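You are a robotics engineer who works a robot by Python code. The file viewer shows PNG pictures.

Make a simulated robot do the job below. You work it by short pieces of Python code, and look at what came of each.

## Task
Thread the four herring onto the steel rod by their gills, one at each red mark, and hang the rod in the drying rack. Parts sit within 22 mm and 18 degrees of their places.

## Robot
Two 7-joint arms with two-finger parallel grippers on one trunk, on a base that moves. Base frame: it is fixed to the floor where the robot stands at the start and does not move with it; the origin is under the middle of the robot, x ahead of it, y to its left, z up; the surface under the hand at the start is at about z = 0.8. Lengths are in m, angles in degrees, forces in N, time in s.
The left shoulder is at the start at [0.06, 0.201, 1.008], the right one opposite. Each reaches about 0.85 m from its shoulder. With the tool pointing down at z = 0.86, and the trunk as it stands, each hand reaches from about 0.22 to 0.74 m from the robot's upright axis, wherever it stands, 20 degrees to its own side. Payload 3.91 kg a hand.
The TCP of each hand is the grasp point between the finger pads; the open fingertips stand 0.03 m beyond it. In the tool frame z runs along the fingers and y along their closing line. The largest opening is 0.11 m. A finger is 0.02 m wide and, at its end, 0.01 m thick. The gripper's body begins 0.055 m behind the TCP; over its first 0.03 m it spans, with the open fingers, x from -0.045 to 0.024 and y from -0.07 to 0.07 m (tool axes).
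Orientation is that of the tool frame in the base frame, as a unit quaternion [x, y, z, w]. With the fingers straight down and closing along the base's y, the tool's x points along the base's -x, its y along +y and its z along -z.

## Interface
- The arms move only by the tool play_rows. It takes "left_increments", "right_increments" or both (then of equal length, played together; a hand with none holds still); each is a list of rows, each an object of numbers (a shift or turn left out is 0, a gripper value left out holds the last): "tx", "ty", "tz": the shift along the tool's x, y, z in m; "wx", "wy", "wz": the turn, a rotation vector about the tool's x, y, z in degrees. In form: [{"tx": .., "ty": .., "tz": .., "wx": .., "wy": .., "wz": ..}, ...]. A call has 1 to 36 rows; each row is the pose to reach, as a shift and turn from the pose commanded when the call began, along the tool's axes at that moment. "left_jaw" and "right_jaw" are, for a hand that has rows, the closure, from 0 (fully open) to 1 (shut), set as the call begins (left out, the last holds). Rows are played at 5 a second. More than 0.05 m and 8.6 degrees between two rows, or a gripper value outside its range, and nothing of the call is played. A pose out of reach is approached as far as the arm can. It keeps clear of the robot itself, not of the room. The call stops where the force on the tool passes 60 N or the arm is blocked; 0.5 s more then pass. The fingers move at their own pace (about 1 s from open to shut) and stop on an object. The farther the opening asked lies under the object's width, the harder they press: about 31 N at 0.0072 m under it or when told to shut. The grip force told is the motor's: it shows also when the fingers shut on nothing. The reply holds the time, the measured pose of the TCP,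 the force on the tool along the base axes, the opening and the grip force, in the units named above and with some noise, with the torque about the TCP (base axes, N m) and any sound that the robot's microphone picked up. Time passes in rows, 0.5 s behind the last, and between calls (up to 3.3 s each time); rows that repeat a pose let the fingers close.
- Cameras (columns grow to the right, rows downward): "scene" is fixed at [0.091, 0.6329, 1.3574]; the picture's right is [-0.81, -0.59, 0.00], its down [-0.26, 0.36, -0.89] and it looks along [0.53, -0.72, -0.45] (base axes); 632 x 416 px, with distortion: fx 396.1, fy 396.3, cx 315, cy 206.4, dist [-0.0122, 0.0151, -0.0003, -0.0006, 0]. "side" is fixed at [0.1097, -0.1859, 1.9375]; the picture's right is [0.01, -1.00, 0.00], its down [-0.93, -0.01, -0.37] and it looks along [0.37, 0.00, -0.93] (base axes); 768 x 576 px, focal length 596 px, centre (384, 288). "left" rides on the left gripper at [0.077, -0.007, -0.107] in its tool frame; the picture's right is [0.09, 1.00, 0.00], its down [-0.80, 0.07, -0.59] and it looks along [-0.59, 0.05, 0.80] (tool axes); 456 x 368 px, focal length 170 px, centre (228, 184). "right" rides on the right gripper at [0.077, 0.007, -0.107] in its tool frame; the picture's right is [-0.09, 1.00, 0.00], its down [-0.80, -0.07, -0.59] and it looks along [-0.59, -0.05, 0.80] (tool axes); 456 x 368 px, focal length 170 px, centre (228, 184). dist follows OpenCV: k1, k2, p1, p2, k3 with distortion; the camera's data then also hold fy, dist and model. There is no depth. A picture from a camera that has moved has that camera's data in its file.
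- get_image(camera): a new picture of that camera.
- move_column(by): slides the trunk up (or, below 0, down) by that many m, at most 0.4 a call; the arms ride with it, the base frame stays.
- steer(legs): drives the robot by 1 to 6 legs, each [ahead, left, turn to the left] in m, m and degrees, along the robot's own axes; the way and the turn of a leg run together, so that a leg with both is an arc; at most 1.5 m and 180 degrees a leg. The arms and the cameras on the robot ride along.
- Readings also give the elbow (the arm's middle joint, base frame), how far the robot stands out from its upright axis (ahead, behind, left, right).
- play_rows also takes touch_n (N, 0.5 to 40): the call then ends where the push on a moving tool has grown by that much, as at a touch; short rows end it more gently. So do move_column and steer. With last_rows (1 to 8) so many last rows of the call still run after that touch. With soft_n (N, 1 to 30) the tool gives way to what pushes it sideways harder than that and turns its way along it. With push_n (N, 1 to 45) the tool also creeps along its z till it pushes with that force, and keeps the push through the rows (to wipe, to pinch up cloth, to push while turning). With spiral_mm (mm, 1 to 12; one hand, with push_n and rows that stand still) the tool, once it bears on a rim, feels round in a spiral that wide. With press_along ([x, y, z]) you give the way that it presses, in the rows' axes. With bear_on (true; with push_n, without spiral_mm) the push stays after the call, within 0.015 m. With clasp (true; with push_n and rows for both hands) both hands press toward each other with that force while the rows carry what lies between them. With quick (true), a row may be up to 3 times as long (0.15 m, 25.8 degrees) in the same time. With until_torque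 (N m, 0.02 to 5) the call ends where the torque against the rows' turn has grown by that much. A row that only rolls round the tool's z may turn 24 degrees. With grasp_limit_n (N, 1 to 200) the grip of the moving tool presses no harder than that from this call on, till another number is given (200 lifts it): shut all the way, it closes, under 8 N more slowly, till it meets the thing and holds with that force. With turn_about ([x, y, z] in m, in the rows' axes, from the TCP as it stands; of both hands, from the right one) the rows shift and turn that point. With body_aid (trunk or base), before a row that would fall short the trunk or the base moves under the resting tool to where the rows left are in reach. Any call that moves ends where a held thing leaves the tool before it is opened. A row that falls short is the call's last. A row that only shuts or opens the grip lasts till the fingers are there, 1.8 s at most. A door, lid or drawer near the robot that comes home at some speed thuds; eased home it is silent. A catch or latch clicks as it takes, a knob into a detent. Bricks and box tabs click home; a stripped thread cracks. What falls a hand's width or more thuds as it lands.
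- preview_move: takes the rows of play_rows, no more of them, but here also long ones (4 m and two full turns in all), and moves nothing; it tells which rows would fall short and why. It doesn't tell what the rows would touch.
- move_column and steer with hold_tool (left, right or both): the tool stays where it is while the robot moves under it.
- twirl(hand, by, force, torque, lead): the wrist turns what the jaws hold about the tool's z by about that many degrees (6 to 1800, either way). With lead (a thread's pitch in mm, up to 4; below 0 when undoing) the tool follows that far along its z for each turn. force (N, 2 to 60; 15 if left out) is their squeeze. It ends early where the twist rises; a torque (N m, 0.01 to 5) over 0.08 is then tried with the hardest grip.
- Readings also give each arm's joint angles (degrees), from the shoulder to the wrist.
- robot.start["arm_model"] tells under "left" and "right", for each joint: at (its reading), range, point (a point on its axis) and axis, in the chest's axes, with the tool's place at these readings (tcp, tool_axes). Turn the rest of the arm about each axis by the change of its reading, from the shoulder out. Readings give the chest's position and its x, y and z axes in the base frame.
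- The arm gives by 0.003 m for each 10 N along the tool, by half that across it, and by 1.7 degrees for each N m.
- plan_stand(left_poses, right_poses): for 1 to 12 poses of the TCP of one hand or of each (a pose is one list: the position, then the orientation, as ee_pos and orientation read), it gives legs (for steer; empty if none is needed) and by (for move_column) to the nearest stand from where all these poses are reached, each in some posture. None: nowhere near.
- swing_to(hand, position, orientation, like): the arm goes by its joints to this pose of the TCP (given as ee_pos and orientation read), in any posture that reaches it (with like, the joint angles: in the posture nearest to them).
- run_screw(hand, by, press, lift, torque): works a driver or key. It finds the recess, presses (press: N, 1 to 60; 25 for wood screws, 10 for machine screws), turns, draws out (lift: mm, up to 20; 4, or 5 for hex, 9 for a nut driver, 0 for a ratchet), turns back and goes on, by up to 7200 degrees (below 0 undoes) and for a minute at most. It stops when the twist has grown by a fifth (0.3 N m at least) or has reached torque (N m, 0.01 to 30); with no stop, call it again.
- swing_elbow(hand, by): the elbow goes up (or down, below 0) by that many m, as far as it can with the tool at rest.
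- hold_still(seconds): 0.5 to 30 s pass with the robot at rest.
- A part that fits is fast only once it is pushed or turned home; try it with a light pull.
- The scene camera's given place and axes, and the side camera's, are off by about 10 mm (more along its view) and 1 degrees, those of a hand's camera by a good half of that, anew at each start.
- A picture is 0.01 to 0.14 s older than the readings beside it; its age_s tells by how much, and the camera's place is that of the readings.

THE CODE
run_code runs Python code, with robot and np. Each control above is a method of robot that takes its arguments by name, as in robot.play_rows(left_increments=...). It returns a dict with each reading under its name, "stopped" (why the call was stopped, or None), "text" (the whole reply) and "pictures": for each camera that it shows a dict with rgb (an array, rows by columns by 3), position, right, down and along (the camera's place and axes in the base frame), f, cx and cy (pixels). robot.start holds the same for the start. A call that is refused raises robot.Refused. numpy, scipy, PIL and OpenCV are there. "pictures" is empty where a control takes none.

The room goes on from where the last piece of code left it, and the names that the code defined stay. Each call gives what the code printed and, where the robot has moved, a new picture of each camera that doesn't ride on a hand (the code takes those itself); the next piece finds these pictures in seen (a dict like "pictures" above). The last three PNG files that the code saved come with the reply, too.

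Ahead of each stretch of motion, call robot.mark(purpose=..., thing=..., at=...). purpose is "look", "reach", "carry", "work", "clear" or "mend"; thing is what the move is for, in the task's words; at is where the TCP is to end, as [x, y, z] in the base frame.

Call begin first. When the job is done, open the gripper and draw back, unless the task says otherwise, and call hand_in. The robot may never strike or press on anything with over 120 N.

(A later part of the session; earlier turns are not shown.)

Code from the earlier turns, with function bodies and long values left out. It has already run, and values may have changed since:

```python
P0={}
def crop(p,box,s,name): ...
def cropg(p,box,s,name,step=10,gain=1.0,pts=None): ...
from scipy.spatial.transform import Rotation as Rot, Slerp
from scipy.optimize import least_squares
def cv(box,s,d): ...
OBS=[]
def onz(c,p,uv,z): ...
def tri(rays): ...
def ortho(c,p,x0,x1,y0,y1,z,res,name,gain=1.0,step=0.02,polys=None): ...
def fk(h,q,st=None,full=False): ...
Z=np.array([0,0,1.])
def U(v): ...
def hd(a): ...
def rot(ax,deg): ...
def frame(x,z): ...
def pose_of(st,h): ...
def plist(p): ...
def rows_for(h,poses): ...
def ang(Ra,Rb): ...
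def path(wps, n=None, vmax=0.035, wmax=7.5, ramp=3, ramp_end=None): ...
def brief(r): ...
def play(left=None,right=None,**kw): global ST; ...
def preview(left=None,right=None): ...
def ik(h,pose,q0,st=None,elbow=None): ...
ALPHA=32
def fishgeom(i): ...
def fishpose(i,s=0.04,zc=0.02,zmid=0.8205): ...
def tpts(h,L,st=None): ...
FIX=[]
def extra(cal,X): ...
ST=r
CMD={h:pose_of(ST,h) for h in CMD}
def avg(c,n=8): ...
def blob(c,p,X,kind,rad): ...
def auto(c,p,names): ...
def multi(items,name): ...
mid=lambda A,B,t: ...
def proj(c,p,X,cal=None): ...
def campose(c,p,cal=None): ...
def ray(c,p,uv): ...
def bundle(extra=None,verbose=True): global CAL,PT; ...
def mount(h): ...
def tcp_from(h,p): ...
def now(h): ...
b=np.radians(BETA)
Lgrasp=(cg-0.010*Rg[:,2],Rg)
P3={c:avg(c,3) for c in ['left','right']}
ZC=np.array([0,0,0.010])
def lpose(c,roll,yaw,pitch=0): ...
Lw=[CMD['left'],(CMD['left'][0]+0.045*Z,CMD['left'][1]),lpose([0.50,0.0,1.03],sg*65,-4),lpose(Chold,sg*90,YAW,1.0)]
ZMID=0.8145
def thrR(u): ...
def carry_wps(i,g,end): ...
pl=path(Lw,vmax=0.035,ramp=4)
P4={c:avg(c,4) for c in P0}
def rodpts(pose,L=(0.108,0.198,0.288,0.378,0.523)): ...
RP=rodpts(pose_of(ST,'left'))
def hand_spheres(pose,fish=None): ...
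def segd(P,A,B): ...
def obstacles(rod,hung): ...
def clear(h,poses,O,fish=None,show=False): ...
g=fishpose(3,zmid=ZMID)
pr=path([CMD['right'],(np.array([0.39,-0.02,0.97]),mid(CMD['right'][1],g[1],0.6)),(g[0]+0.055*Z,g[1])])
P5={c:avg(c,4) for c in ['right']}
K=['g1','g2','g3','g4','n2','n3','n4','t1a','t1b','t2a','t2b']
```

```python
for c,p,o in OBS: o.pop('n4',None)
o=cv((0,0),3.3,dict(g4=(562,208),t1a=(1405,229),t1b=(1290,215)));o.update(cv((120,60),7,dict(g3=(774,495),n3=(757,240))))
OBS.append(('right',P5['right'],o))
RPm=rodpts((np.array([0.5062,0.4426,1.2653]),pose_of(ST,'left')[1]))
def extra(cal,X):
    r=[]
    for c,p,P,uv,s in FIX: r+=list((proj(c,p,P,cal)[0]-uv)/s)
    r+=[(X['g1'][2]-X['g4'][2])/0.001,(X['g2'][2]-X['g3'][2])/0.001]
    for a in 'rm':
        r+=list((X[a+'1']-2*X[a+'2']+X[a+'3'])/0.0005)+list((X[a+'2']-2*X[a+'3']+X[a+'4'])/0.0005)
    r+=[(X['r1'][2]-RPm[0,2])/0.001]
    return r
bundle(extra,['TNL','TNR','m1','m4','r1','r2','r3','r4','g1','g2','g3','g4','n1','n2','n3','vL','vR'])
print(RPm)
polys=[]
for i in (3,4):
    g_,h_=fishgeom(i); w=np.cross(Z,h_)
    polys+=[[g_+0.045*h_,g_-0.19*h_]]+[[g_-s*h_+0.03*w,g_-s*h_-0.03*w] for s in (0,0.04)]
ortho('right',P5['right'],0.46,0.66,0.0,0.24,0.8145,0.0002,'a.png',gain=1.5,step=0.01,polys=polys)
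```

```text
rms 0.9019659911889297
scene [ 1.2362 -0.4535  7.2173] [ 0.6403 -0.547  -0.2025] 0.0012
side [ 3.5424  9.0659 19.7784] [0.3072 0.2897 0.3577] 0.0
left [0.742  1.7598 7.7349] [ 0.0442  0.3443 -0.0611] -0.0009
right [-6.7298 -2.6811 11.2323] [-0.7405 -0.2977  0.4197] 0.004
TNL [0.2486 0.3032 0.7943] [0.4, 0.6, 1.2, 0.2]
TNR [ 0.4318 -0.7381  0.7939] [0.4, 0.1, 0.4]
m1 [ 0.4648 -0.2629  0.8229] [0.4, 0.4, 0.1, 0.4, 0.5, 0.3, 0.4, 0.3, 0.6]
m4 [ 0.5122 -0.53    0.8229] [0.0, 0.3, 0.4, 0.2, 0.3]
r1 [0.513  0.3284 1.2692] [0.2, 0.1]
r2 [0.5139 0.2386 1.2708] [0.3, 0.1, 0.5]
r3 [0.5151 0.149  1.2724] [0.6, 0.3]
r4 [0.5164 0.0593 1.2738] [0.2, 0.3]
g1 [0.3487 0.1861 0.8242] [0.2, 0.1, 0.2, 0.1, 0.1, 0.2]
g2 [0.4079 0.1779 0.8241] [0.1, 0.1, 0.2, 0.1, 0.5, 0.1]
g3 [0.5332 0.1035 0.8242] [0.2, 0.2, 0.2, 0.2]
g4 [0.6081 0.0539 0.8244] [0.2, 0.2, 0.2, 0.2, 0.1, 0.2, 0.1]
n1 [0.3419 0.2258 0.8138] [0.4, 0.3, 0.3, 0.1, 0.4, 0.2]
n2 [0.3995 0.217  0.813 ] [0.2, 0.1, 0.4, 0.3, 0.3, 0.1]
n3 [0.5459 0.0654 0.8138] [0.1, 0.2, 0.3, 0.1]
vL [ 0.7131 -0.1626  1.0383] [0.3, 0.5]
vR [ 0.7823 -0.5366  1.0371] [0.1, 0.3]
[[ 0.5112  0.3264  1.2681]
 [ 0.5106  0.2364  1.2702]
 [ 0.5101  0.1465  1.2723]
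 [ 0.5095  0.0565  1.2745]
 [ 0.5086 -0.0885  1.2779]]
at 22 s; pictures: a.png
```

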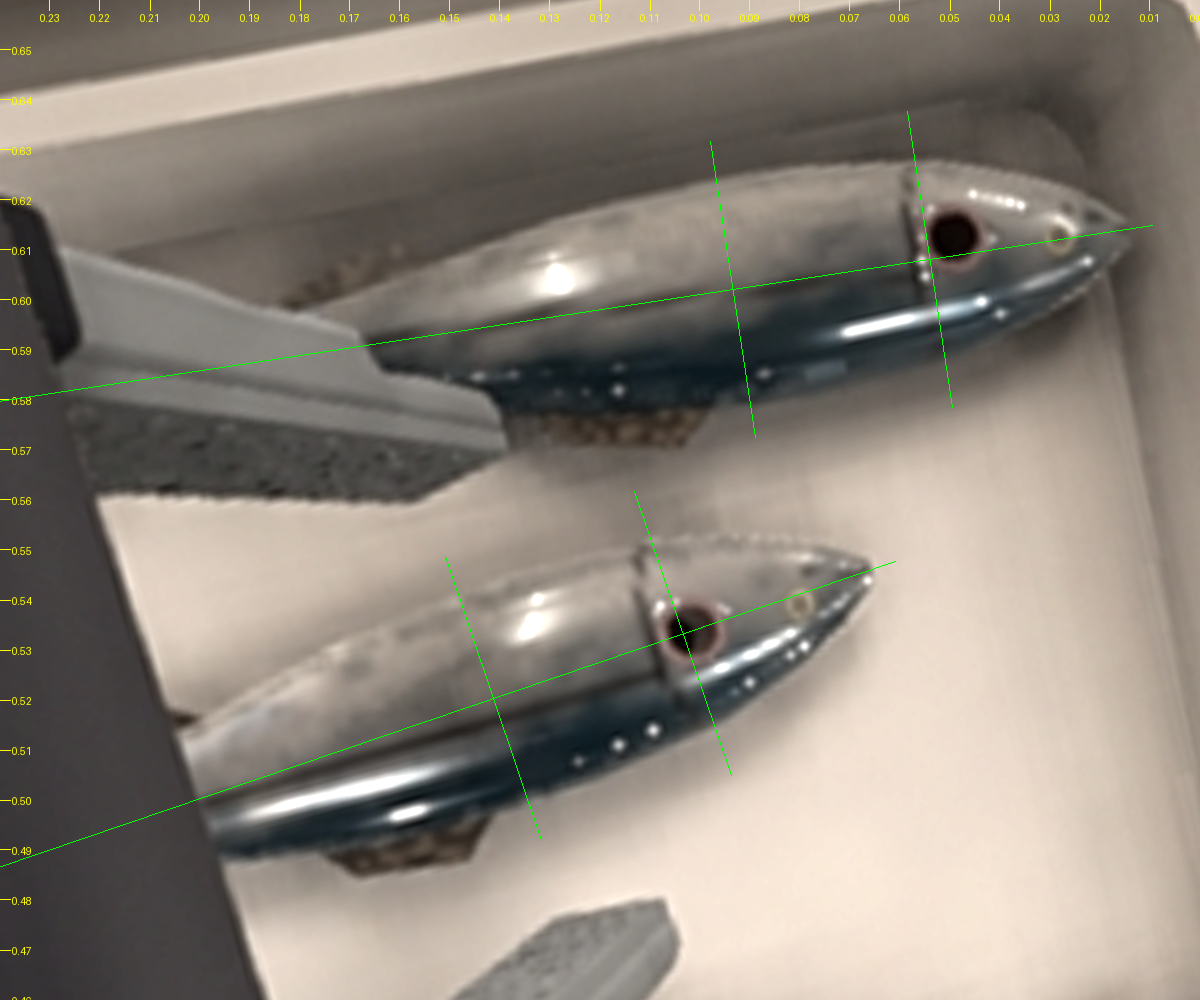

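```python
LOG={h:[] for h in CMD}
def refit(h):
    L=LOG[h][-8:]; c0=CMD[h][0]
    def f(x):
        G=Rot.from_rotvec(x[3:]).as_matrix(); r=[]
        for (pc,Rc),(pm,Rm) in L: r+=list((G@(pc-c0)+c0+x[:3]-pm)/0.0012)+list(Rot.from_matrix(G@Rc@Rm.T).as_rotvec()/np.radians(0.3))
        return r
    x=least_squares(f,np.zeros(6)).x; G=Rot.from_rotvec(x[3:]).as_matrix()
    ap=lambda q:(G@(q[0]-c0)+c0+x[:3],G@q[1])
    LOG[h]=[(ap(c),m) for c,m in LOG[h]]; CMD[h]=ap(CMD[h])
def meas(h):
    a=now(h); b_=pose_of(ST,h); return ((a[0]+b_[0])/2,mid(a[1],b_[1],0.5))
def play(left=None,right=None,**kw):
    global ST
    a={}
    if left is not None: a['left_increments']=rows_for('left',left)
    if right is not None: a['right_increments']=rows_for('right',right)
    r=robot.play_rows(**a,**kw); ST=r
    for h,ps in (('left',left),('right',right)):
        if ps is not None:
            if r['stopped'] is None: CMD[h]=ps[-1]
            else:
                m=meas(h); k=np.argmin([np.linalg.norm(q[0]-m[0])+ang(q[1],m[1])*0.003 for q in ps])
                CMD[h]=(m[0],ps[k][1] if ang(ps[k][1],m[1])<1 else m[1]); LOG[h]=[]
    brief(r)
    for h,ps in (('left',left),('right',right)):
        if ps is not None:
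            LOG[h].append((CMD[h],meas(h)))
            if len(LOG[h])>1: refit(h)
    return r
LOG['right']=[(tcp_from('right',P4['right']),tcp_from('right',P4['right'])),(CMD['right'],meas('right'))]; refit('right')
LOG['left']=[(Lgrasp,tcp_from('left',P3['left'])),(CMD['left'],meas('left'))]; refit('left')
g=fishpose(3,s=0.040,zc=0.024,zmid=0.8135)
gd=(g[0]-0.005*Z,g[1])
pr=path([CMD['right'],(g[0]+0.003*Z,g[1])],vmax=0.012,ramp=1)+[(g[0]+k*Z,g[1]) for k in np.arange(0.002,-0.0051,-0.001)]
robot.mark(purpose='reach',thing='first herring',at=list(map(float,g[0])))
r=play(right=pr,touch_n=2.5)
m=meas('right'); print(g[0],m[0],'lowest corner',m[0]+m[1]@[-0.01,0,0.03])
P6=avg('right',3); cropg(P6,(100,20,380,240),4,'a.png',step=20,gain=1.3)
```

```text
t 25.1 stopped stopped in row 10 (right hand): the force on the tool changed by as much as was asked; the commanded pose now lies on the row's line, as far along as the tool got
left [0.5063 0.443  1.2656] err mm [ 0.7882  0.2094 -0.1542] deg [ 0.09 -0.15 -0.15] F [0.7, -0.8, -1.9] T [0.28, 0.04, -0.02] open 0.0142 30.2 q [47.4, 49.4, 84.8, 55.3, 7.6, 66.6, 23.5] elbow [0.0987, 0.559, 1.1505]
right [0.5159 0.1552 0.8347] err mm [-0.3813  1.6358 -0.3429] deg [0.36 0.12 0.32] F [0.6, 0.2, -0.6] T [-0.03, 0.0, 0.0] open 0.0687 0.0 q [-27.5, 65.7, 1.4, 70.8, -47.8, 77.9, -40.6] elbow [0.3419, 0.033, 1.1871]
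["right joints allow a turn about the tool's z of: [270.0, -140.0]", "stopped in row 10 (right hand): the force on the tool changed by as much as was asked; the commanded pose now lies on the row's line, as far along as the tool got"] [-0.0061, 0.0631, 1.008]
[0.5162 0.1534 0.8339] [0.5163 0.1536 0.835 ] lowest corner [0.5187 0.1467 0.8043]
at 25 s; pictures: scene, side, a.png
```

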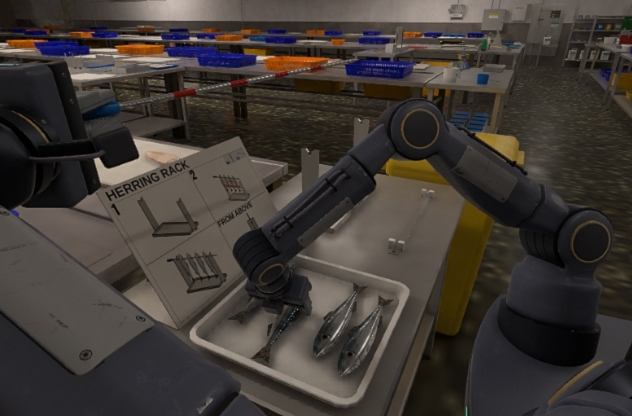

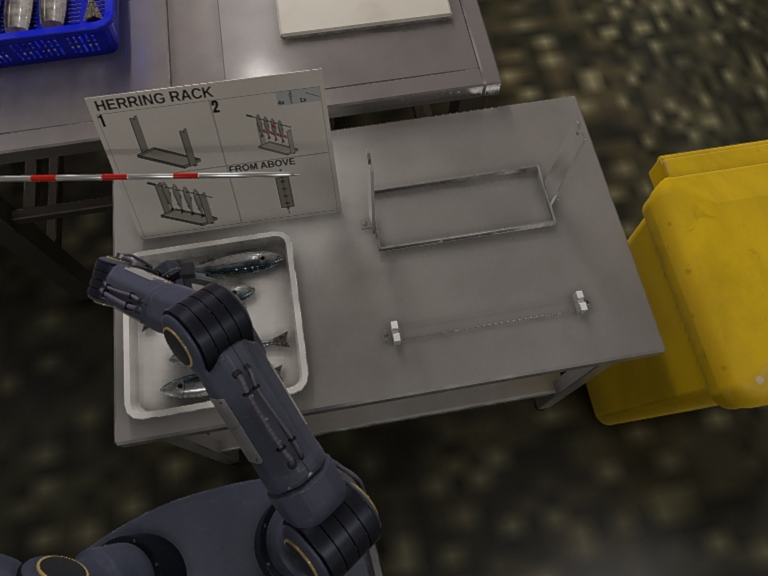

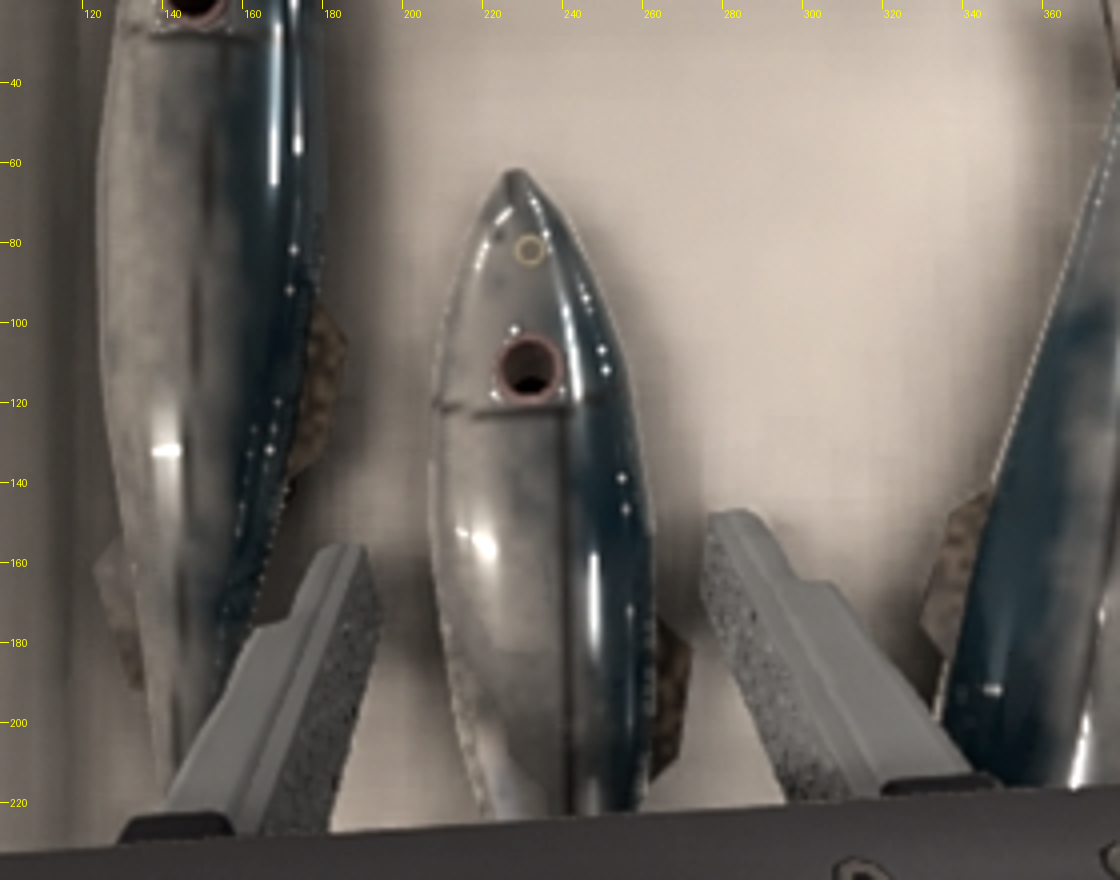

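```python
r=play(right=[CMD['right']],right_jaw=1.0,grasp_limit_n=18)
P7=avg('right',3); cropg(P7,(100,20,380,240),4,'a.png',step=20,gain=1.3)
Fbase=r.get('right_mean force')
```

```text
t 26.9 stopped None
left [0.5061 0.4428 1.2656] err mm [ 0.5882  0.0094 -0.1542] deg [ 0.09 -0.15 -0.15] F [0.7, -0.5, -1.4] T [0.27, 0.02, 0.0] open 0.0142 31.4 q [47.4, 49.4, 84.8, 55.3, 7.6, 66.6, 23.5] elbow [0.0987, 0.559, 1.1505]
right [0.5166 0.1554 0.8355] err mm [0.3187 1.8358 0.4571] deg [ 0.03 -0.09  0.38] F [0.1, -1.2, 4.0] T [-0.09, 0.04, 0.04] open 0.0435 17.8 q [-27.7, 66.0, 1.3, 70.5, -47.9, 78.2, -40.6] elbow [0.3412, 0.0352, 1.185]
['left_mean force: [0.16, -0.02, -1.75]', 'right_mean force: [0.01, -0.56, 1.26]', "right joints allow a turn about the tool's z of: [270.0, -140.0]"] [-0.0062, 0.063, 1.0081]
at 27 s; pictures: scene, side, a.png
```

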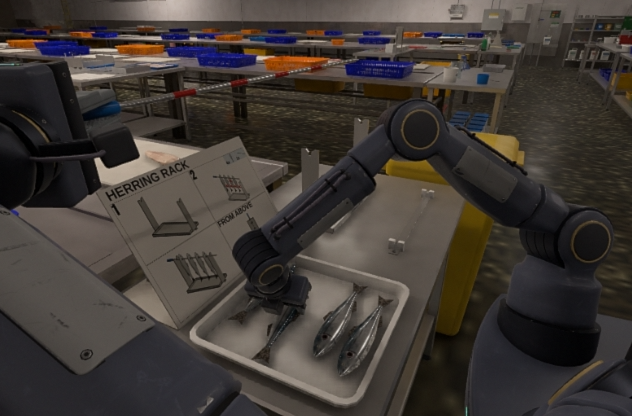

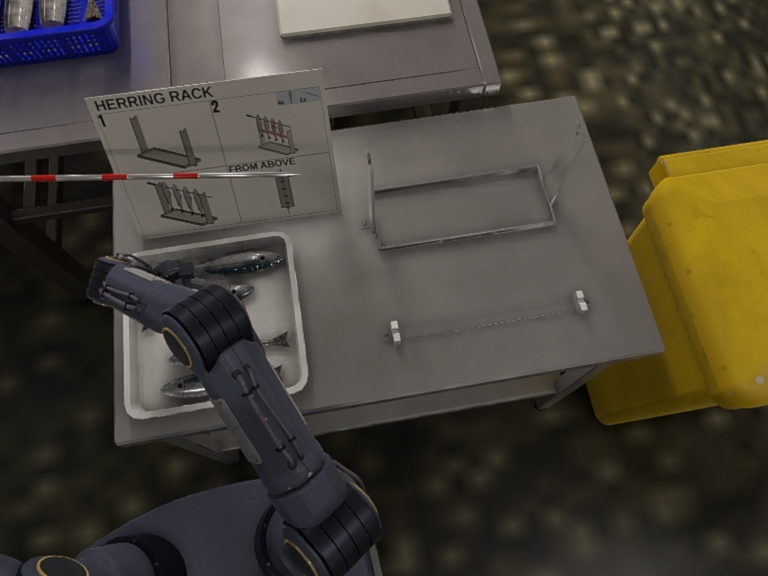

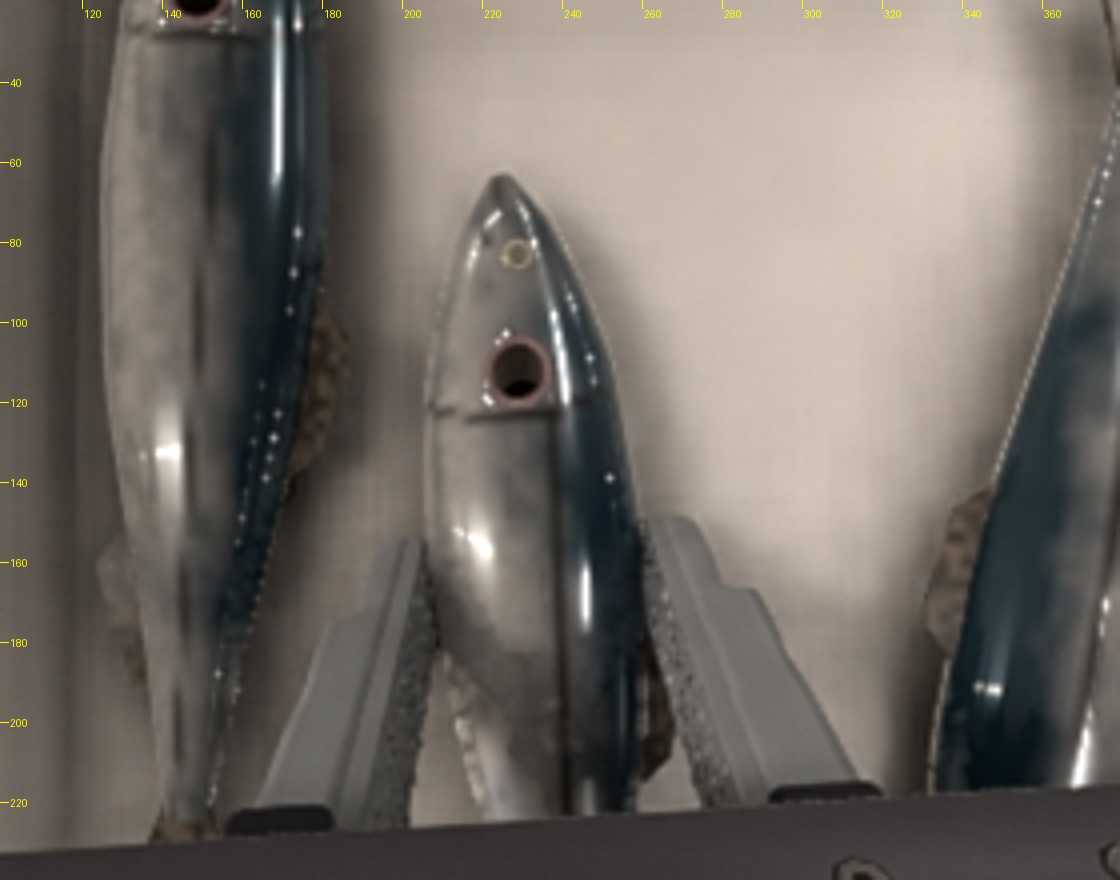

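```python
OBS.append(('right',P6,cv((100,20),4,dict(g3=(528.5,369),n3=(515,170)))))
def totool(h,p,X): t,R=tcp_from(h,p); return R.T@(X-t)
G_t=totool('right',P7,onz('right',P7,(100+518.5/4,20+371.5/4),0.8248)); N_t=totool('right',P7,onz('right',P7,(100+501/4,20+176/4),0.8145))
print(G_t,N_t)
robot.mark(purpose='carry',thing='first herring',at=[0.517,-0.16,1.21])
c=CMD['right']; pr=path([c,(c[0]+np.array([-0.003,-0.012,0.06]),c[1])],vmax=0.02,ramp=2)
r=play(right=pr)
P8=avg('right',3); cropg(P8,(100,20,380,240),4,'a.png',step=20,gain=1.3)
```

```text
[ 0.0386 -0.0024  0.0375] [ 0.0676 -0.003   0.0677]
t 28.4 stopped None
left [0.5062 0.4429 1.2657] err mm [ 0.6882  0.1094 -0.0542] deg [ 0.09 -0.15 -0.15] F [1.2, -0.9, -1.8] T [0.29, 0.04, -0.01] open 0.0142 31.3 q [47.4, 49.4, 84.8, 55.3, 7.7, 66.6, 23.5] elbow [0.0987, 0.559, 1.1505]
right [0.5146 0.1422 0.895 ] err mm [ 0.9991  0.2703 -0.4412] deg [-0.15 -0.08  0.04] F [-0.1, -0.3, -0.9] T [0.01, -0.02, -0.01] open 0.0432 16.8 q [-28.6, 58.4, 1.9, 73.0, -46.7, 82.4, -43.6] elbow [0.328, 0.0117, 1.2217]
["right joints allow a turn about the tool's z of: [270.0, -130.0]"] [-0.0061, 0.063, 1.0081]
at 28 s; pictures: scene, side, a.png
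```

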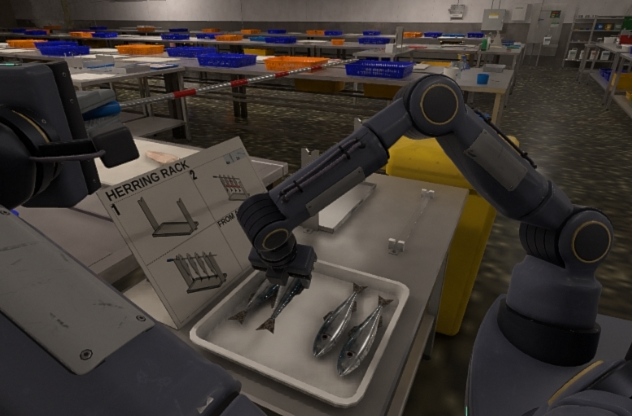

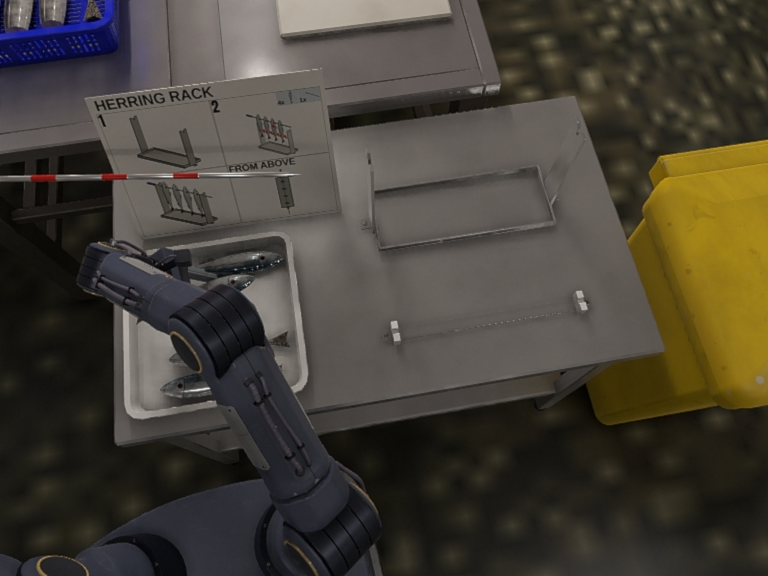

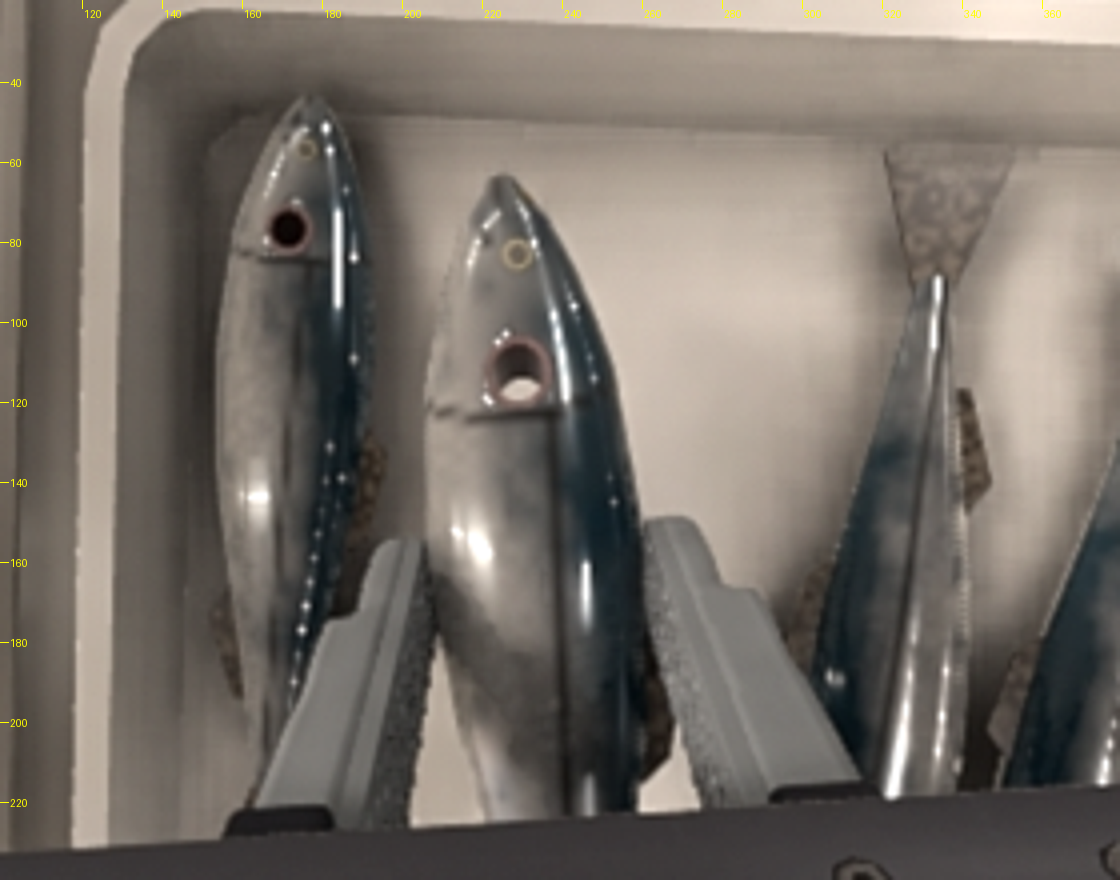

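```python
def online(A,d,t,r):
    # point of the line A+s d nearest to the ray
    M=np.array([d,-r]).T; s=np.linalg.lstsq(M,t-A,rcond=None)[0]; return s[0],np.linalg.norm(A+s[0]*d-t-s[1]*r)
dr=U(PT['r4']-PT['r1']); s,e=online(PT['r4'],dr,*ray('side',P4['side'],(301,173.4))); print(s,e)
TIP=PT['r4']+s*dr; u=-dr; ROD=np.array([PT['r1'],PT['r2'],PT['r3'],PT['r4'],TIP]); print(TIP,u)
a=np.radians(ALPHA); AX_t=np.array([-np.sin(a),0,np.cos(a)])
H_t=G_t+0.0105*AX_t   # middle of the gill hole in the tool frame
def at_hole(X,R): return (X-R@H_t,R)
Rt=thrR(u)
view=at_hole(TIP-0.055*u+np.array([-0.037,0,-0.004]),Rt)
Rm=rot([1,0,0],25)@frame(hd(180),-Z)
wps=[CMD['right'],(np.array([0.46,-0.09,0.98]),Rm),(np.array([0.465,-0.155,1.12]),mid(Rm,Rt,0.6)),view]
pr=path(wps,wmax=8,ramp=2); print(len(pr)); clear('right',pr,obstacles(ROD,0),fish=True,show=True); preview(right=pr)
```

```text
0.1451796786681289 6.90371193730423e-05
[ 0.5182 -0.0858  1.2763] [-0.0125  0.9998 -0.0171]
33
0 [0.5123 0.1372 0.8951] [-28.  58.   2.  74. -46.  82. -42.] 0.0
1 [0.5095 0.1275 0.8953] [-27.  56.   1.  76. -44.  80. -38.] 0.0
2 [0.5052 0.113  0.8961] [-26.  53.   1.  80. -42.  77. -32.] 0.0
3 [0.501  0.0986 0.8975] [-24.  49.   0.  83. -40.  74. -26.] 0.0
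4 [0.4968 0.0841 0.8995] [-23.  46.  -1.  86. -37.  72. -21.] 0.0
5 [0.4926 0.0696 0.9021] [-21.  43.  -1.  89. -35.  69. -17.] 0.0
6 [0.4885 0.0549 0.9054] [-20.  40.  -2.  92. -32.  66. -13.] 0.0
7 [0.4844 0.04   0.9093] [-18.  36.  -3.  95. -29.  64.  -9.] 0.0
8 [0.4804 0.0248 0.9141] [-16.  33.  -4.  97. -26.  61.  -6.] 0.0
9 [0.4765 0.0094 0.9197] [-13.  30.  -4. 100. -23.  59.  -4.] 0.0
10 [ 0.4727 -0.0063  0.9262] [-11.  26.  -5. 102. -19.  58.  -3.] 0.0
11 [ 0.4691 -0.0221  0.9338] [ -8.  23.  -6. 103. -15.  57.  -2.] 0.0
12 [ 0.4659 -0.0381  0.9424] [ -5.  19.  -6. 105. -11.  56.  -2.] 0.0
13 [ 0.4632 -0.0541  0.9523] [ -2.  16.  -7. 105.  -5.  57.  -2.] 0.0
14 [ 0.4611 -0.0698  0.9633] [  2.  13.  -8. 106.   0.  58.  -4.] 0.0
15 [ 0.4601 -0.085   0.9756] [  5.  11.  -9. 105.   7.  59.  -5.] 0.0
16 [ 0.4601 -0.099   0.9894] [  8.  10. -11. 104.  13.  63.  -7.] 0.0
17 [ 0.4603 -0.1103  1.0045] [ 11.  10. -12. 100.  18.  71.  -8.] 0.0
18 [ 0.4607 -0.1192  1.019 ] [ 14.  12. -13.  96.  23.  79.  -7.] 0.0
19 [ 0.4611 -0.1268  1.0332] [ 17.  15. -14.  92.  26.  88.  -5.] 0.0
20 [ 0.4616 -0.1333  1.0472] [ 19.  17. -14.  88.  30.  96.  -2.] 0.0
21 [ 0.4621 -0.1391  1.0613] [ 21.  20. -14.  84.  34. 103.   2.] 0.0
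22 [ 0.4627 -0.1442  1.0756] [ 23.  22. -14.  81.  38. 110.   6.] 0.0
23 [ 0.4634 -0.1487  1.0904] [ 28.  24. -10.  79.  42. 115.  12.] 0.0
24 [ 0.4642 -0.1526  1.1062] [ 44.  25.  12.  77.  42. 115.  23.] 0.0
25 [ 0.4652 -0.1555  1.1234] [ 53.  27.  25.  77.  45. 115.  33.] 0.0
26 [ 0.4671 -0.1578  1.1407] [ 58.  28.  30.  78.  50. 115.  41.] 0.0
27 [ 0.4699 -0.1597  1.1575] [ 59.  28.  31.  79.  56. 115.  47.] 0.0
28 [ 0.4732 -0.1613  1.1737] [ 61.  27.  31.  81.  63. 114.  53.] 0.0
29 [ 0.4768 -0.1625  1.1896] [ 62.  26.  32.  84.  69. 113.  58.] 0.0
30 [ 0.4807 -0.1632  1.2053] [ 63.  25.  32.  87.  76. 112.  63.] 0.0
31 [ 0.4833 -0.1634  1.2158] [ 64.  23.  33.  90.  81. 110.  67.] 0.0
32 [ 0.4846 -0.1635  1.221 ] [ 64.  22.  33.  91.  83. 109.  68.] 0.0
{'rod': (0.046, 32), 'postL': (0.073, 18)}
right hand would fall short: row 30 (row 30: joint 6 at its end (1 is at the shoulder); short by 0.016 m and 323.0 degrees; another posture of the arm reaches the last pose; with body_aid the robot looks for a place from which the rows are in reach)
at 28 s; pictures: scene, side
```

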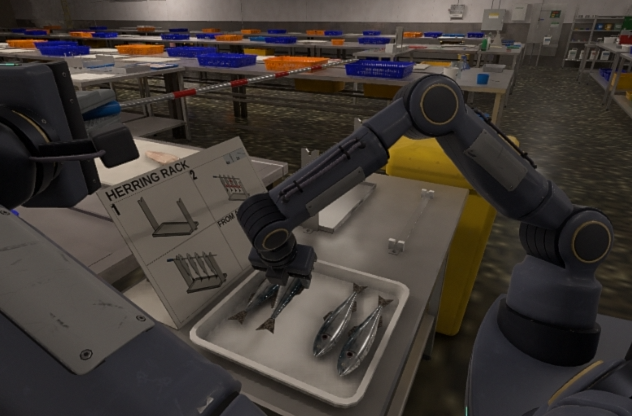

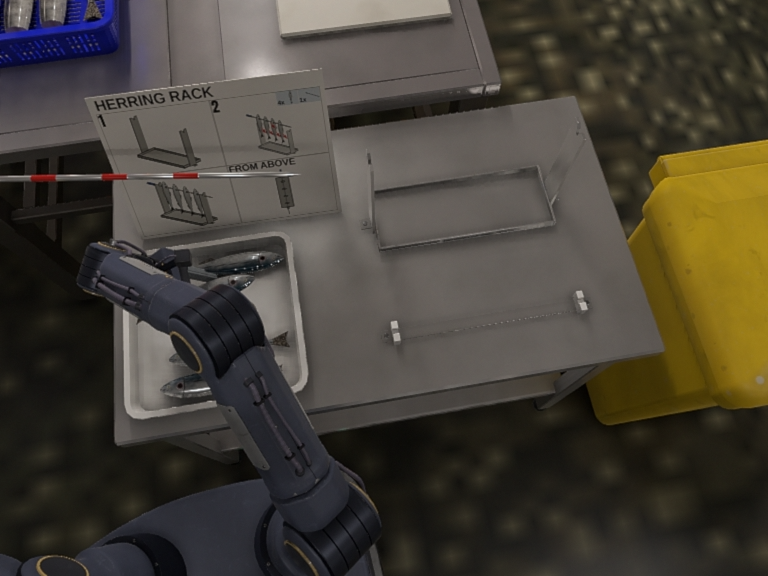

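```python
def thrRphi(u,phi): return rot(u,phi)@thrR(u)
for phi in (0,15,30):
  for tx in (0,0.35):
    R_=thrRphi(u,phi); side=-R_[:,1] if R_[0,1]>0 else R_[:,1]
    view=at_hole(TIP-0.05*u+0.036*side,R_)
    Rm=frame(hd(170),np.array([tx,0.35,-1]))
    wps=[CMD['right'],(np.array([0.47,-0.085,0.98]),Rm),(np.array([0.48,-0.15,1.12]),mid(Rm,R_,0.55)),view]
    pr=path(wps,wmax=8,ramp=2); print(phi,tx,len(pr),R_[:,2],side); clear('right',pr,obstacles(ROD,0),fish=True)
    preview(right=(pr+[at_hole(TIP+0.03*u,R_),at_hole(ROD[3],Rt),at_hole(ROD[0],Rt)])[-36:])
```

```text
0 0 34 [-0.0107  0.8569  0.5153] [-0.9999 -0.0125 -0.    ]
{'rod': (0.04, 31), 'postL': (0.066, 18)}
right hand would fall short: row 30 (row 30: joint 6 at its end (1 is at the shoulder); short by 0.014 m and 323.0 degrees; another posture of the arm reaches the last pose; with body_aid the robot looks for a place from which the rows are in reach)
0 0.35 36 [-0.0107  0.8569  0.5153] [-0.9999 -0.0125 -0.    ]
{'rod': (0.04, 33), 'postL': (0.087, 21)}
right hand would fall short: row 29 (row 29: joint 6 at its end (1 is at the shoulder); short by 0.012 m and 326.0 degrees; another posture of the arm reaches the last pose; with body_aid the robot looks for a place from which the rows are in reach)
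15 0 35 [0.1264 0.8583 0.4973] [-0.9659 -0.0077  0.2588]
{'rod': (0.035, 31), 'postL': (0.067, 18)}
right hand would fall short: row 28 (row 28: joint 6 at its end (1 is at the shoulder); short by 0.014 m and 326.0 degrees; another posture of the arm reaches the last pose; with body_aid the robot looks for a place from which the rows are in reach)
15 0.35 38 [0.1264 0.8583 0.4973] [-0.9659 -0.0077  0.2588]
{'rod': (0.034, 34), 'postL': (0.09, 21)}
right hand would fall short: row 27 (row 27: joint 6 at its end (1 is at the shoulder); short by 0.013 m and 326.0 degrees; another posture of the arm reaches the last pose; with body_aid the robot looks for a place from which the rows are in reach)
30 0 37 [0.2542 0.859  0.4443] [-0.8661 -0.0023  0.4999]
{'rod': (0.028, 32), 'postL': (0.068, 18)}
right hand would fall short: row 26 (row 26: joint 6 at its end (1 is at the shoulder); short by 0.015 m and 330.0 degrees; another posture of the arm reaches the last pose; with body_aid the robot looks for a place from which the rows are in reach)
30 0.35 39 [0.2542 0.859  0.4443] [-0.8661 -0.0023  0.4999]
{'rod': (0.026, 34), 'postL': (0.093, 20)}
right hand would fall short: row 24 (row 24: joint 6 at its end (1 is at the shoulder); short by 0.014 m and 325.0 degrees; another posture of the arm reaches the last pose; with body_aid the robot looks for a place from which the rows are in reach)
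at 28 s; pictures: scene, side
```

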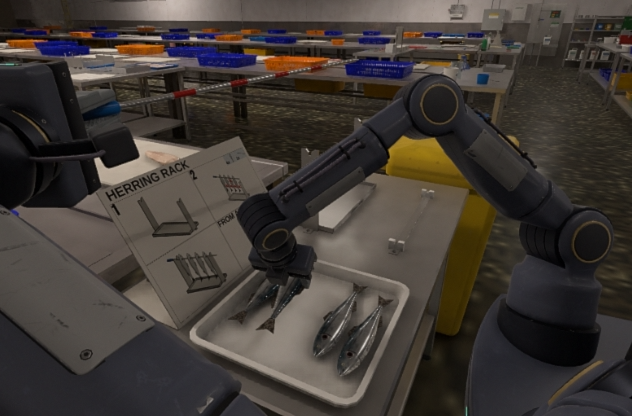

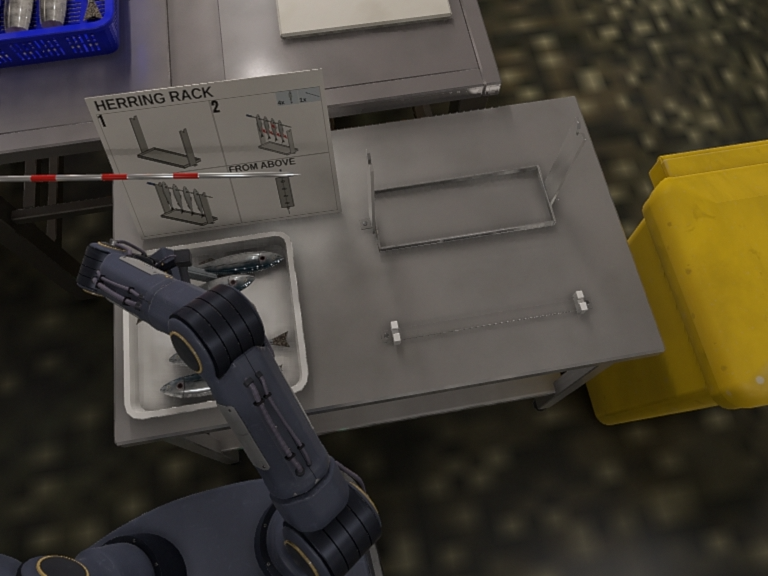

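```python
def rows_for(h,poses):
    p0,R0=CMD[h]; out=[]; prev=np.zeros(3)
    for p,R in poses:
        t=R0.T@(p-p0); w=np.degrees(Rot.from_matrix(R0.T@R).as_rotvec()); n=np.linalg.norm(w)
        if n>1:
            w2=w*(n-360)/n
            if np.linalg.norm(w2-prev)<np.linalg.norm(w-prev): w=w2
        prev=w
        out.append(dict(zip(['tx','ty','tz','wx','wy','wz'],map(float,np.r_[t,w]))))
    return out
for phi in (0,15,30):
  for tx in (0,0.25):
    R_=thrRphi(u,phi); side=-R_[:,1] if R_[0,1]>0 else R_[:,1]
    view=at_hole(TIP-0.05*u+0.036*side,R_)
    Rm=frame(hd(170),np.array([tx,0.35,-1]))
    wps=[CMD['right'],(np.array([0.47,-0.085,0.98]),Rm),(np.array([0.48,-0.15,1.12]),mid(Rm,R_,0.55)),view]
    pr=path(wps,wmax=8,ramp=2); print(phi,tx,len(pr))
    preview(right=(pr+[at_hole(TIP+0.03*u,R_),at_hole(ROD[3],Rt),at_hole(ROD[0],Rt)])[-36:])
```

```text
0 0 34
every row is in reach
0 0.25 36
every row is in reach
15 0 35
every row is in reach
15 0.25 37
every row is in reach
30 0 37
every row is in reach
30 0.25 38
every row is in reach
at 28 s; pictures: scene, side
```

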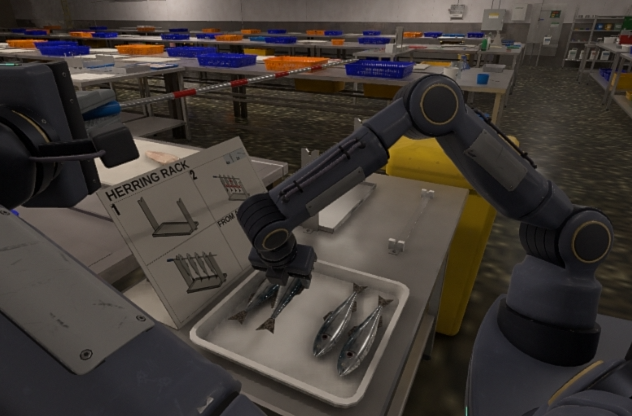

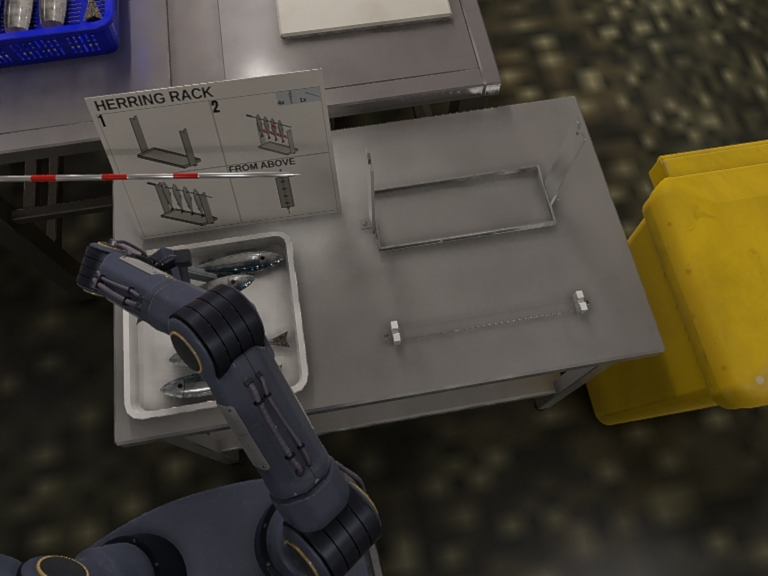

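```python
side=np.array([-1.,0,0])
view=at_hole(TIP-0.052*u+0.035*side,Rt)
Rm=frame(hd(170),np.array([0.12,0.35,-1]))
wps=[CMD['right'],(np.array([0.47,-0.085,0.98]),Rm),(np.array([0.48,-0.155,1.12]),mid(Rm,Rt,0.55)),view]
pr=path(wps,wmax=8,ramp=2); print(len(pr)); clear('right',pr,obstacles(ROD,0),fish=True)
robot.mark(purpose='carry',thing='first herring',at=list(map(float,view[0])))
r=play(right=pr)
P9={c:avg(c,4) for c in ['right','side','scene']}
cropg(P9['right'],(140,40,340,230),6,'a.png',step=20,gain=1.3,pts=proj('right',P9['right'],ROD))
m=meas('right'); FP=np.array([m[0]+m[1]@x for x in (G_t,H_t,N_t)])
multi([(P9['side'],(260,130,440,260),5,dict(gain=1.6,step=20,pts=proj('side',P9['side'],FP))),(P9['scene'],(330,20,450,150),4.8,dict(gain=1.8,step=20,pts=proj('scene',P9['scene'],FP)))],'b.png')
```

```text
35
{'rod': (0.041, 32), 'postL': (0.073, 19)}
t 36.5 stopped None
left [0.5073 0.4429 1.2658] err mm [1.7882 0.1094 0.0458] deg [ 0.09 -0.15 -0.15] F [0.1, 0.1, -1.2] T [0.3, 0.02, 0.02] open 0.0142 31.1 q [47.2, 49.4, 84.7, 55.0, 7.6, 66.8, 23.5] elbow [0.1045, 0.5559, 1.1485]
right [ 0.4845 -0.162   1.2232] err mm [-2.0552 -1.5258 -1.7582] deg [ 0.01 -0.   -0.07] F [0.3, -0.3, -1.3] T [-0.01, -0.04, 0.0] open 0.0432 17.3 q [71.4, 23.9, 43.8, 91.4, 80.3, 105.0, 68.8] elbow [0.2015, -0.3278, 1.2529]
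["right joints allow a turn about the tool's z of: [100.0, -240.0]"] [-0.0068, 0.0601, 1.0068]
[(0, 0), (904, 0)]
at 37 s; pictures: scene, side, a.png, b.png
```

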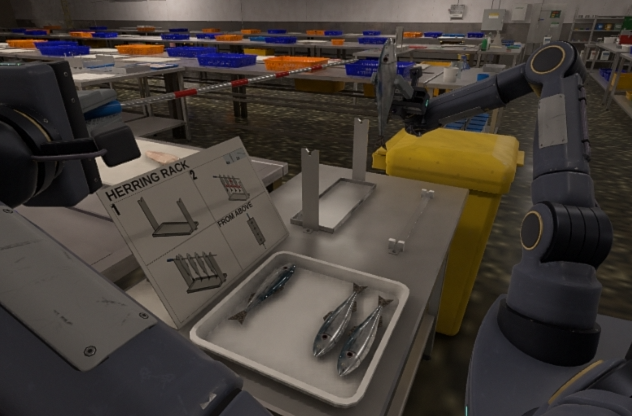

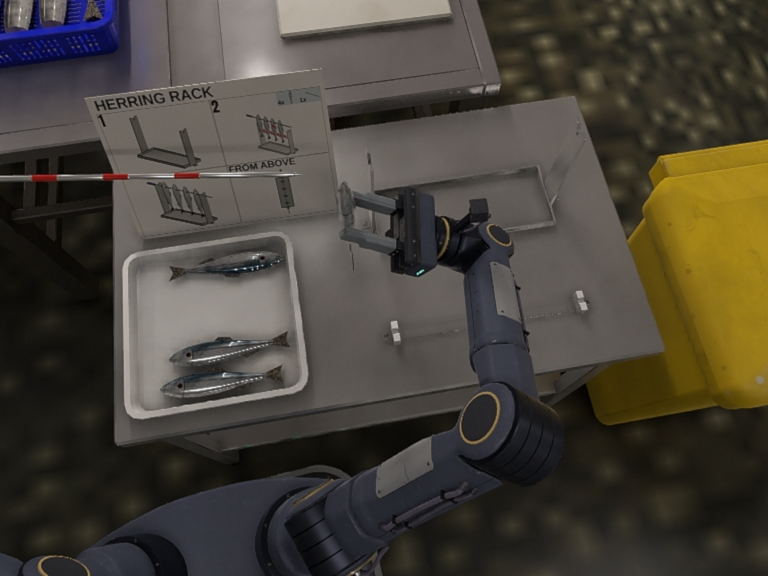

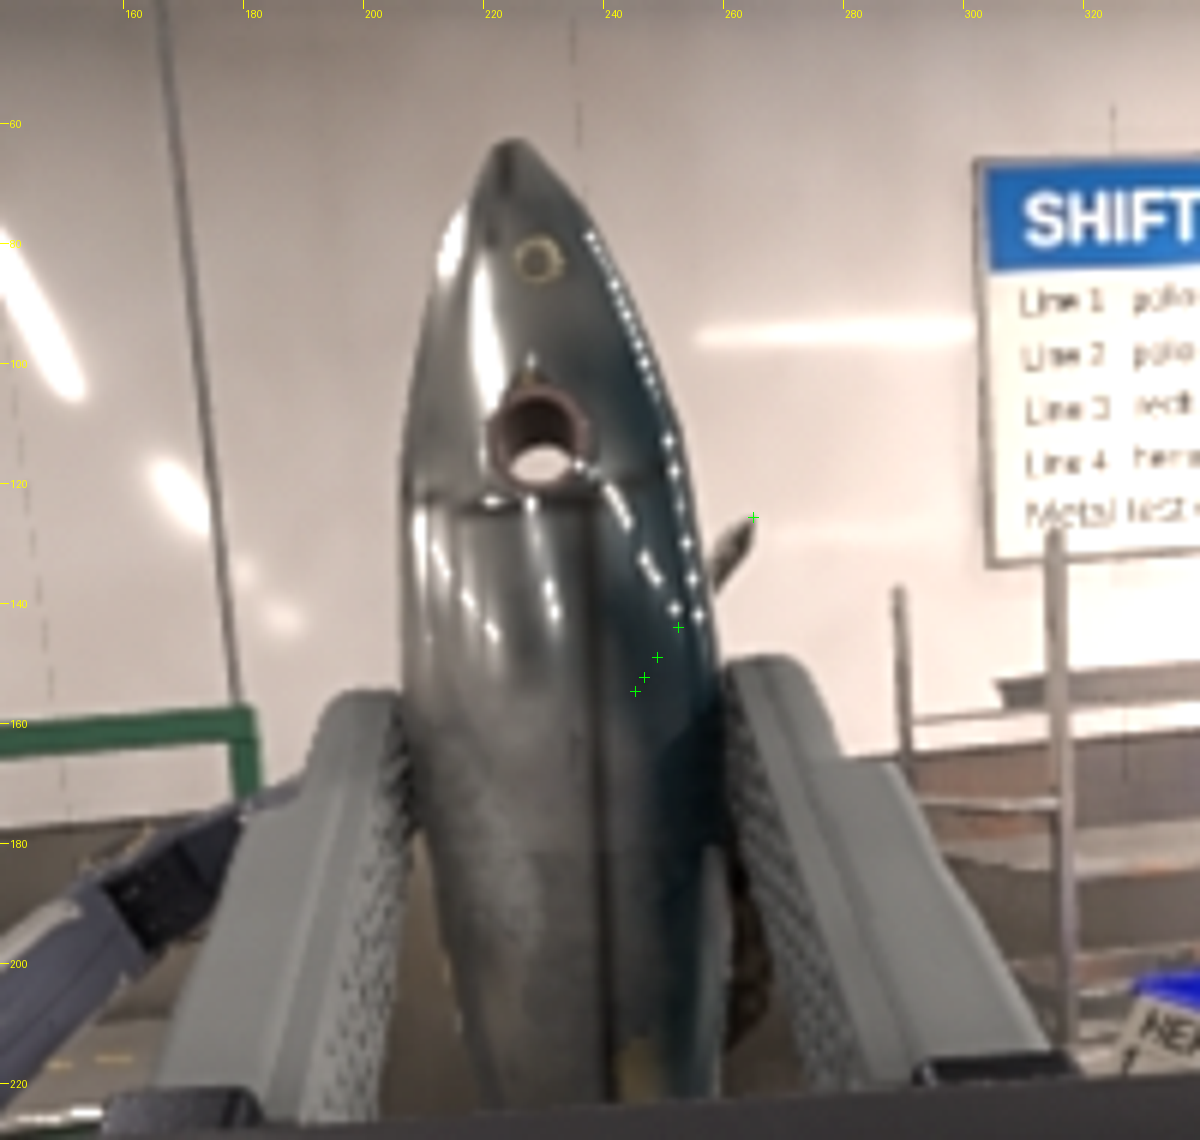

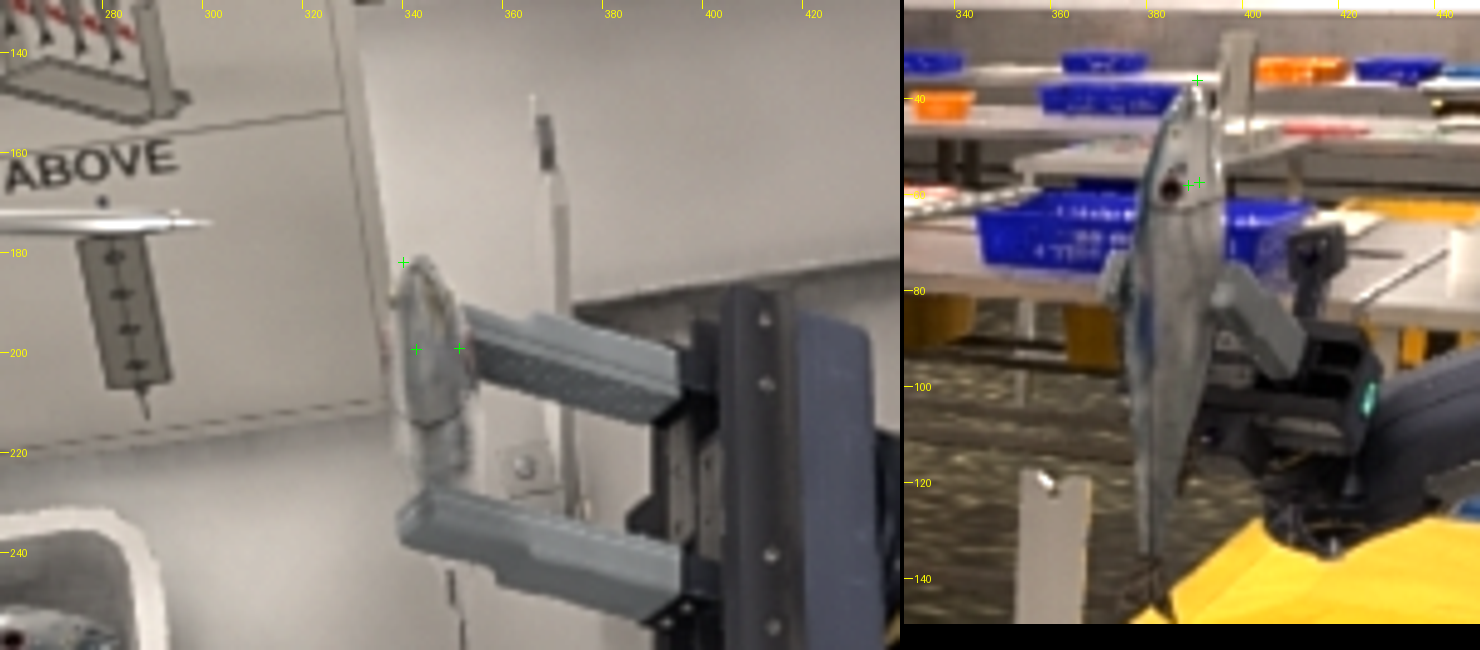

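```python
def ony(c,p,uv,y): t,d=ray(c,p,uv); return t+d*(y-t[1])/d[1]
tipR=ony('right',P9['right'],(140+754/6,40+517/6),TIP[1])
t_,R_=tcp_from('right',P9['right'])
Gw=ony('right',P9['right'],(140+537/6,40+438/6),(t_+R_@G_t)[1]-0.0015); Hw=Gw+0.0105*u
print(tipR,Gw,t_+R_@G_t)
delta=tipR-Hw; print(delta)
c=CMD['right']; ENTER=(c[0]+delta,c[1])   # hole's middle at the rod's point
pr=path([c,(ENTER[0]-0.028*u+0.004*side,c[1]),(ENTER[0]-0.014*u,c[1])],vmax=0.01,ramp=2)
robot.mark(purpose='carry',thing='first herring',at=list(map(float,pr[-1][0])))
r=play(right=pr)
def look_thread(name='a.png'):
    P={c:avg(c,4) for c in ['right','side','scene']}
    m=meas('right'); X=m[0]+m[1]@H_t
    a=proj('side',P['side'],X)[0].astype(int); s=proj('scene',P['scene'],X)[0].astype(int)
    multi([(P['right'],(190,50,280,170),5.5,dict(gain=1.3,step=20)),(P['side'],(a[0]-40,a[1]-35,a[0]+30,a[1]+55),7,dict(gain=1.6,step=20)),(P['scene'],(s[0]-30,s[1]-25,s[0]+20,s[1]+40),10,dict(gain=1.8,step=20))],name)
    return P
P10=look_thread()
```

```text
[ 0.5188 -0.0858  1.2758] [ 0.482  -0.1508  1.2746] [ 0.4821 -0.1493  1.2751]
[0.0369 0.0545 0.0014]
t 38.6 stopped None
left [0.5072 0.4429 1.2658] err mm [1.6882 0.1094 0.0458] deg [ 0.09 -0.15 -0.15] F [0.9, 0.3, -2.3] T [0.27, 0.02, -0.01] open 0.0142 30.8 q [47.2, 49.4, 84.8, 55.0, 7.6, 66.8, 23.5] elbow [0.0994, 0.5587, 1.1496]
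right [ 0.522  -0.1209  1.2252] err mm [-0.3827 -0.0942 -0.3561] deg [-0.1   0.08  0.02] F [-0.3, -0.2, -0.8] T [-0.01, 0.01, 0.0] open 0.0432 17.4 q [62.7, 28.3, 44.0, 87.5, 79.7, 96.7, 68.2] elbow [0.2367, -0.3302, 1.239]
["right joints allow a turn about the tool's z of: [100.0, -240.0]"] [-0.0067, 0.0601, 1.0068]
[(0, 0), (499, 0), (993, 0)]
at 39 s; pictures: scene, side, a.png
```

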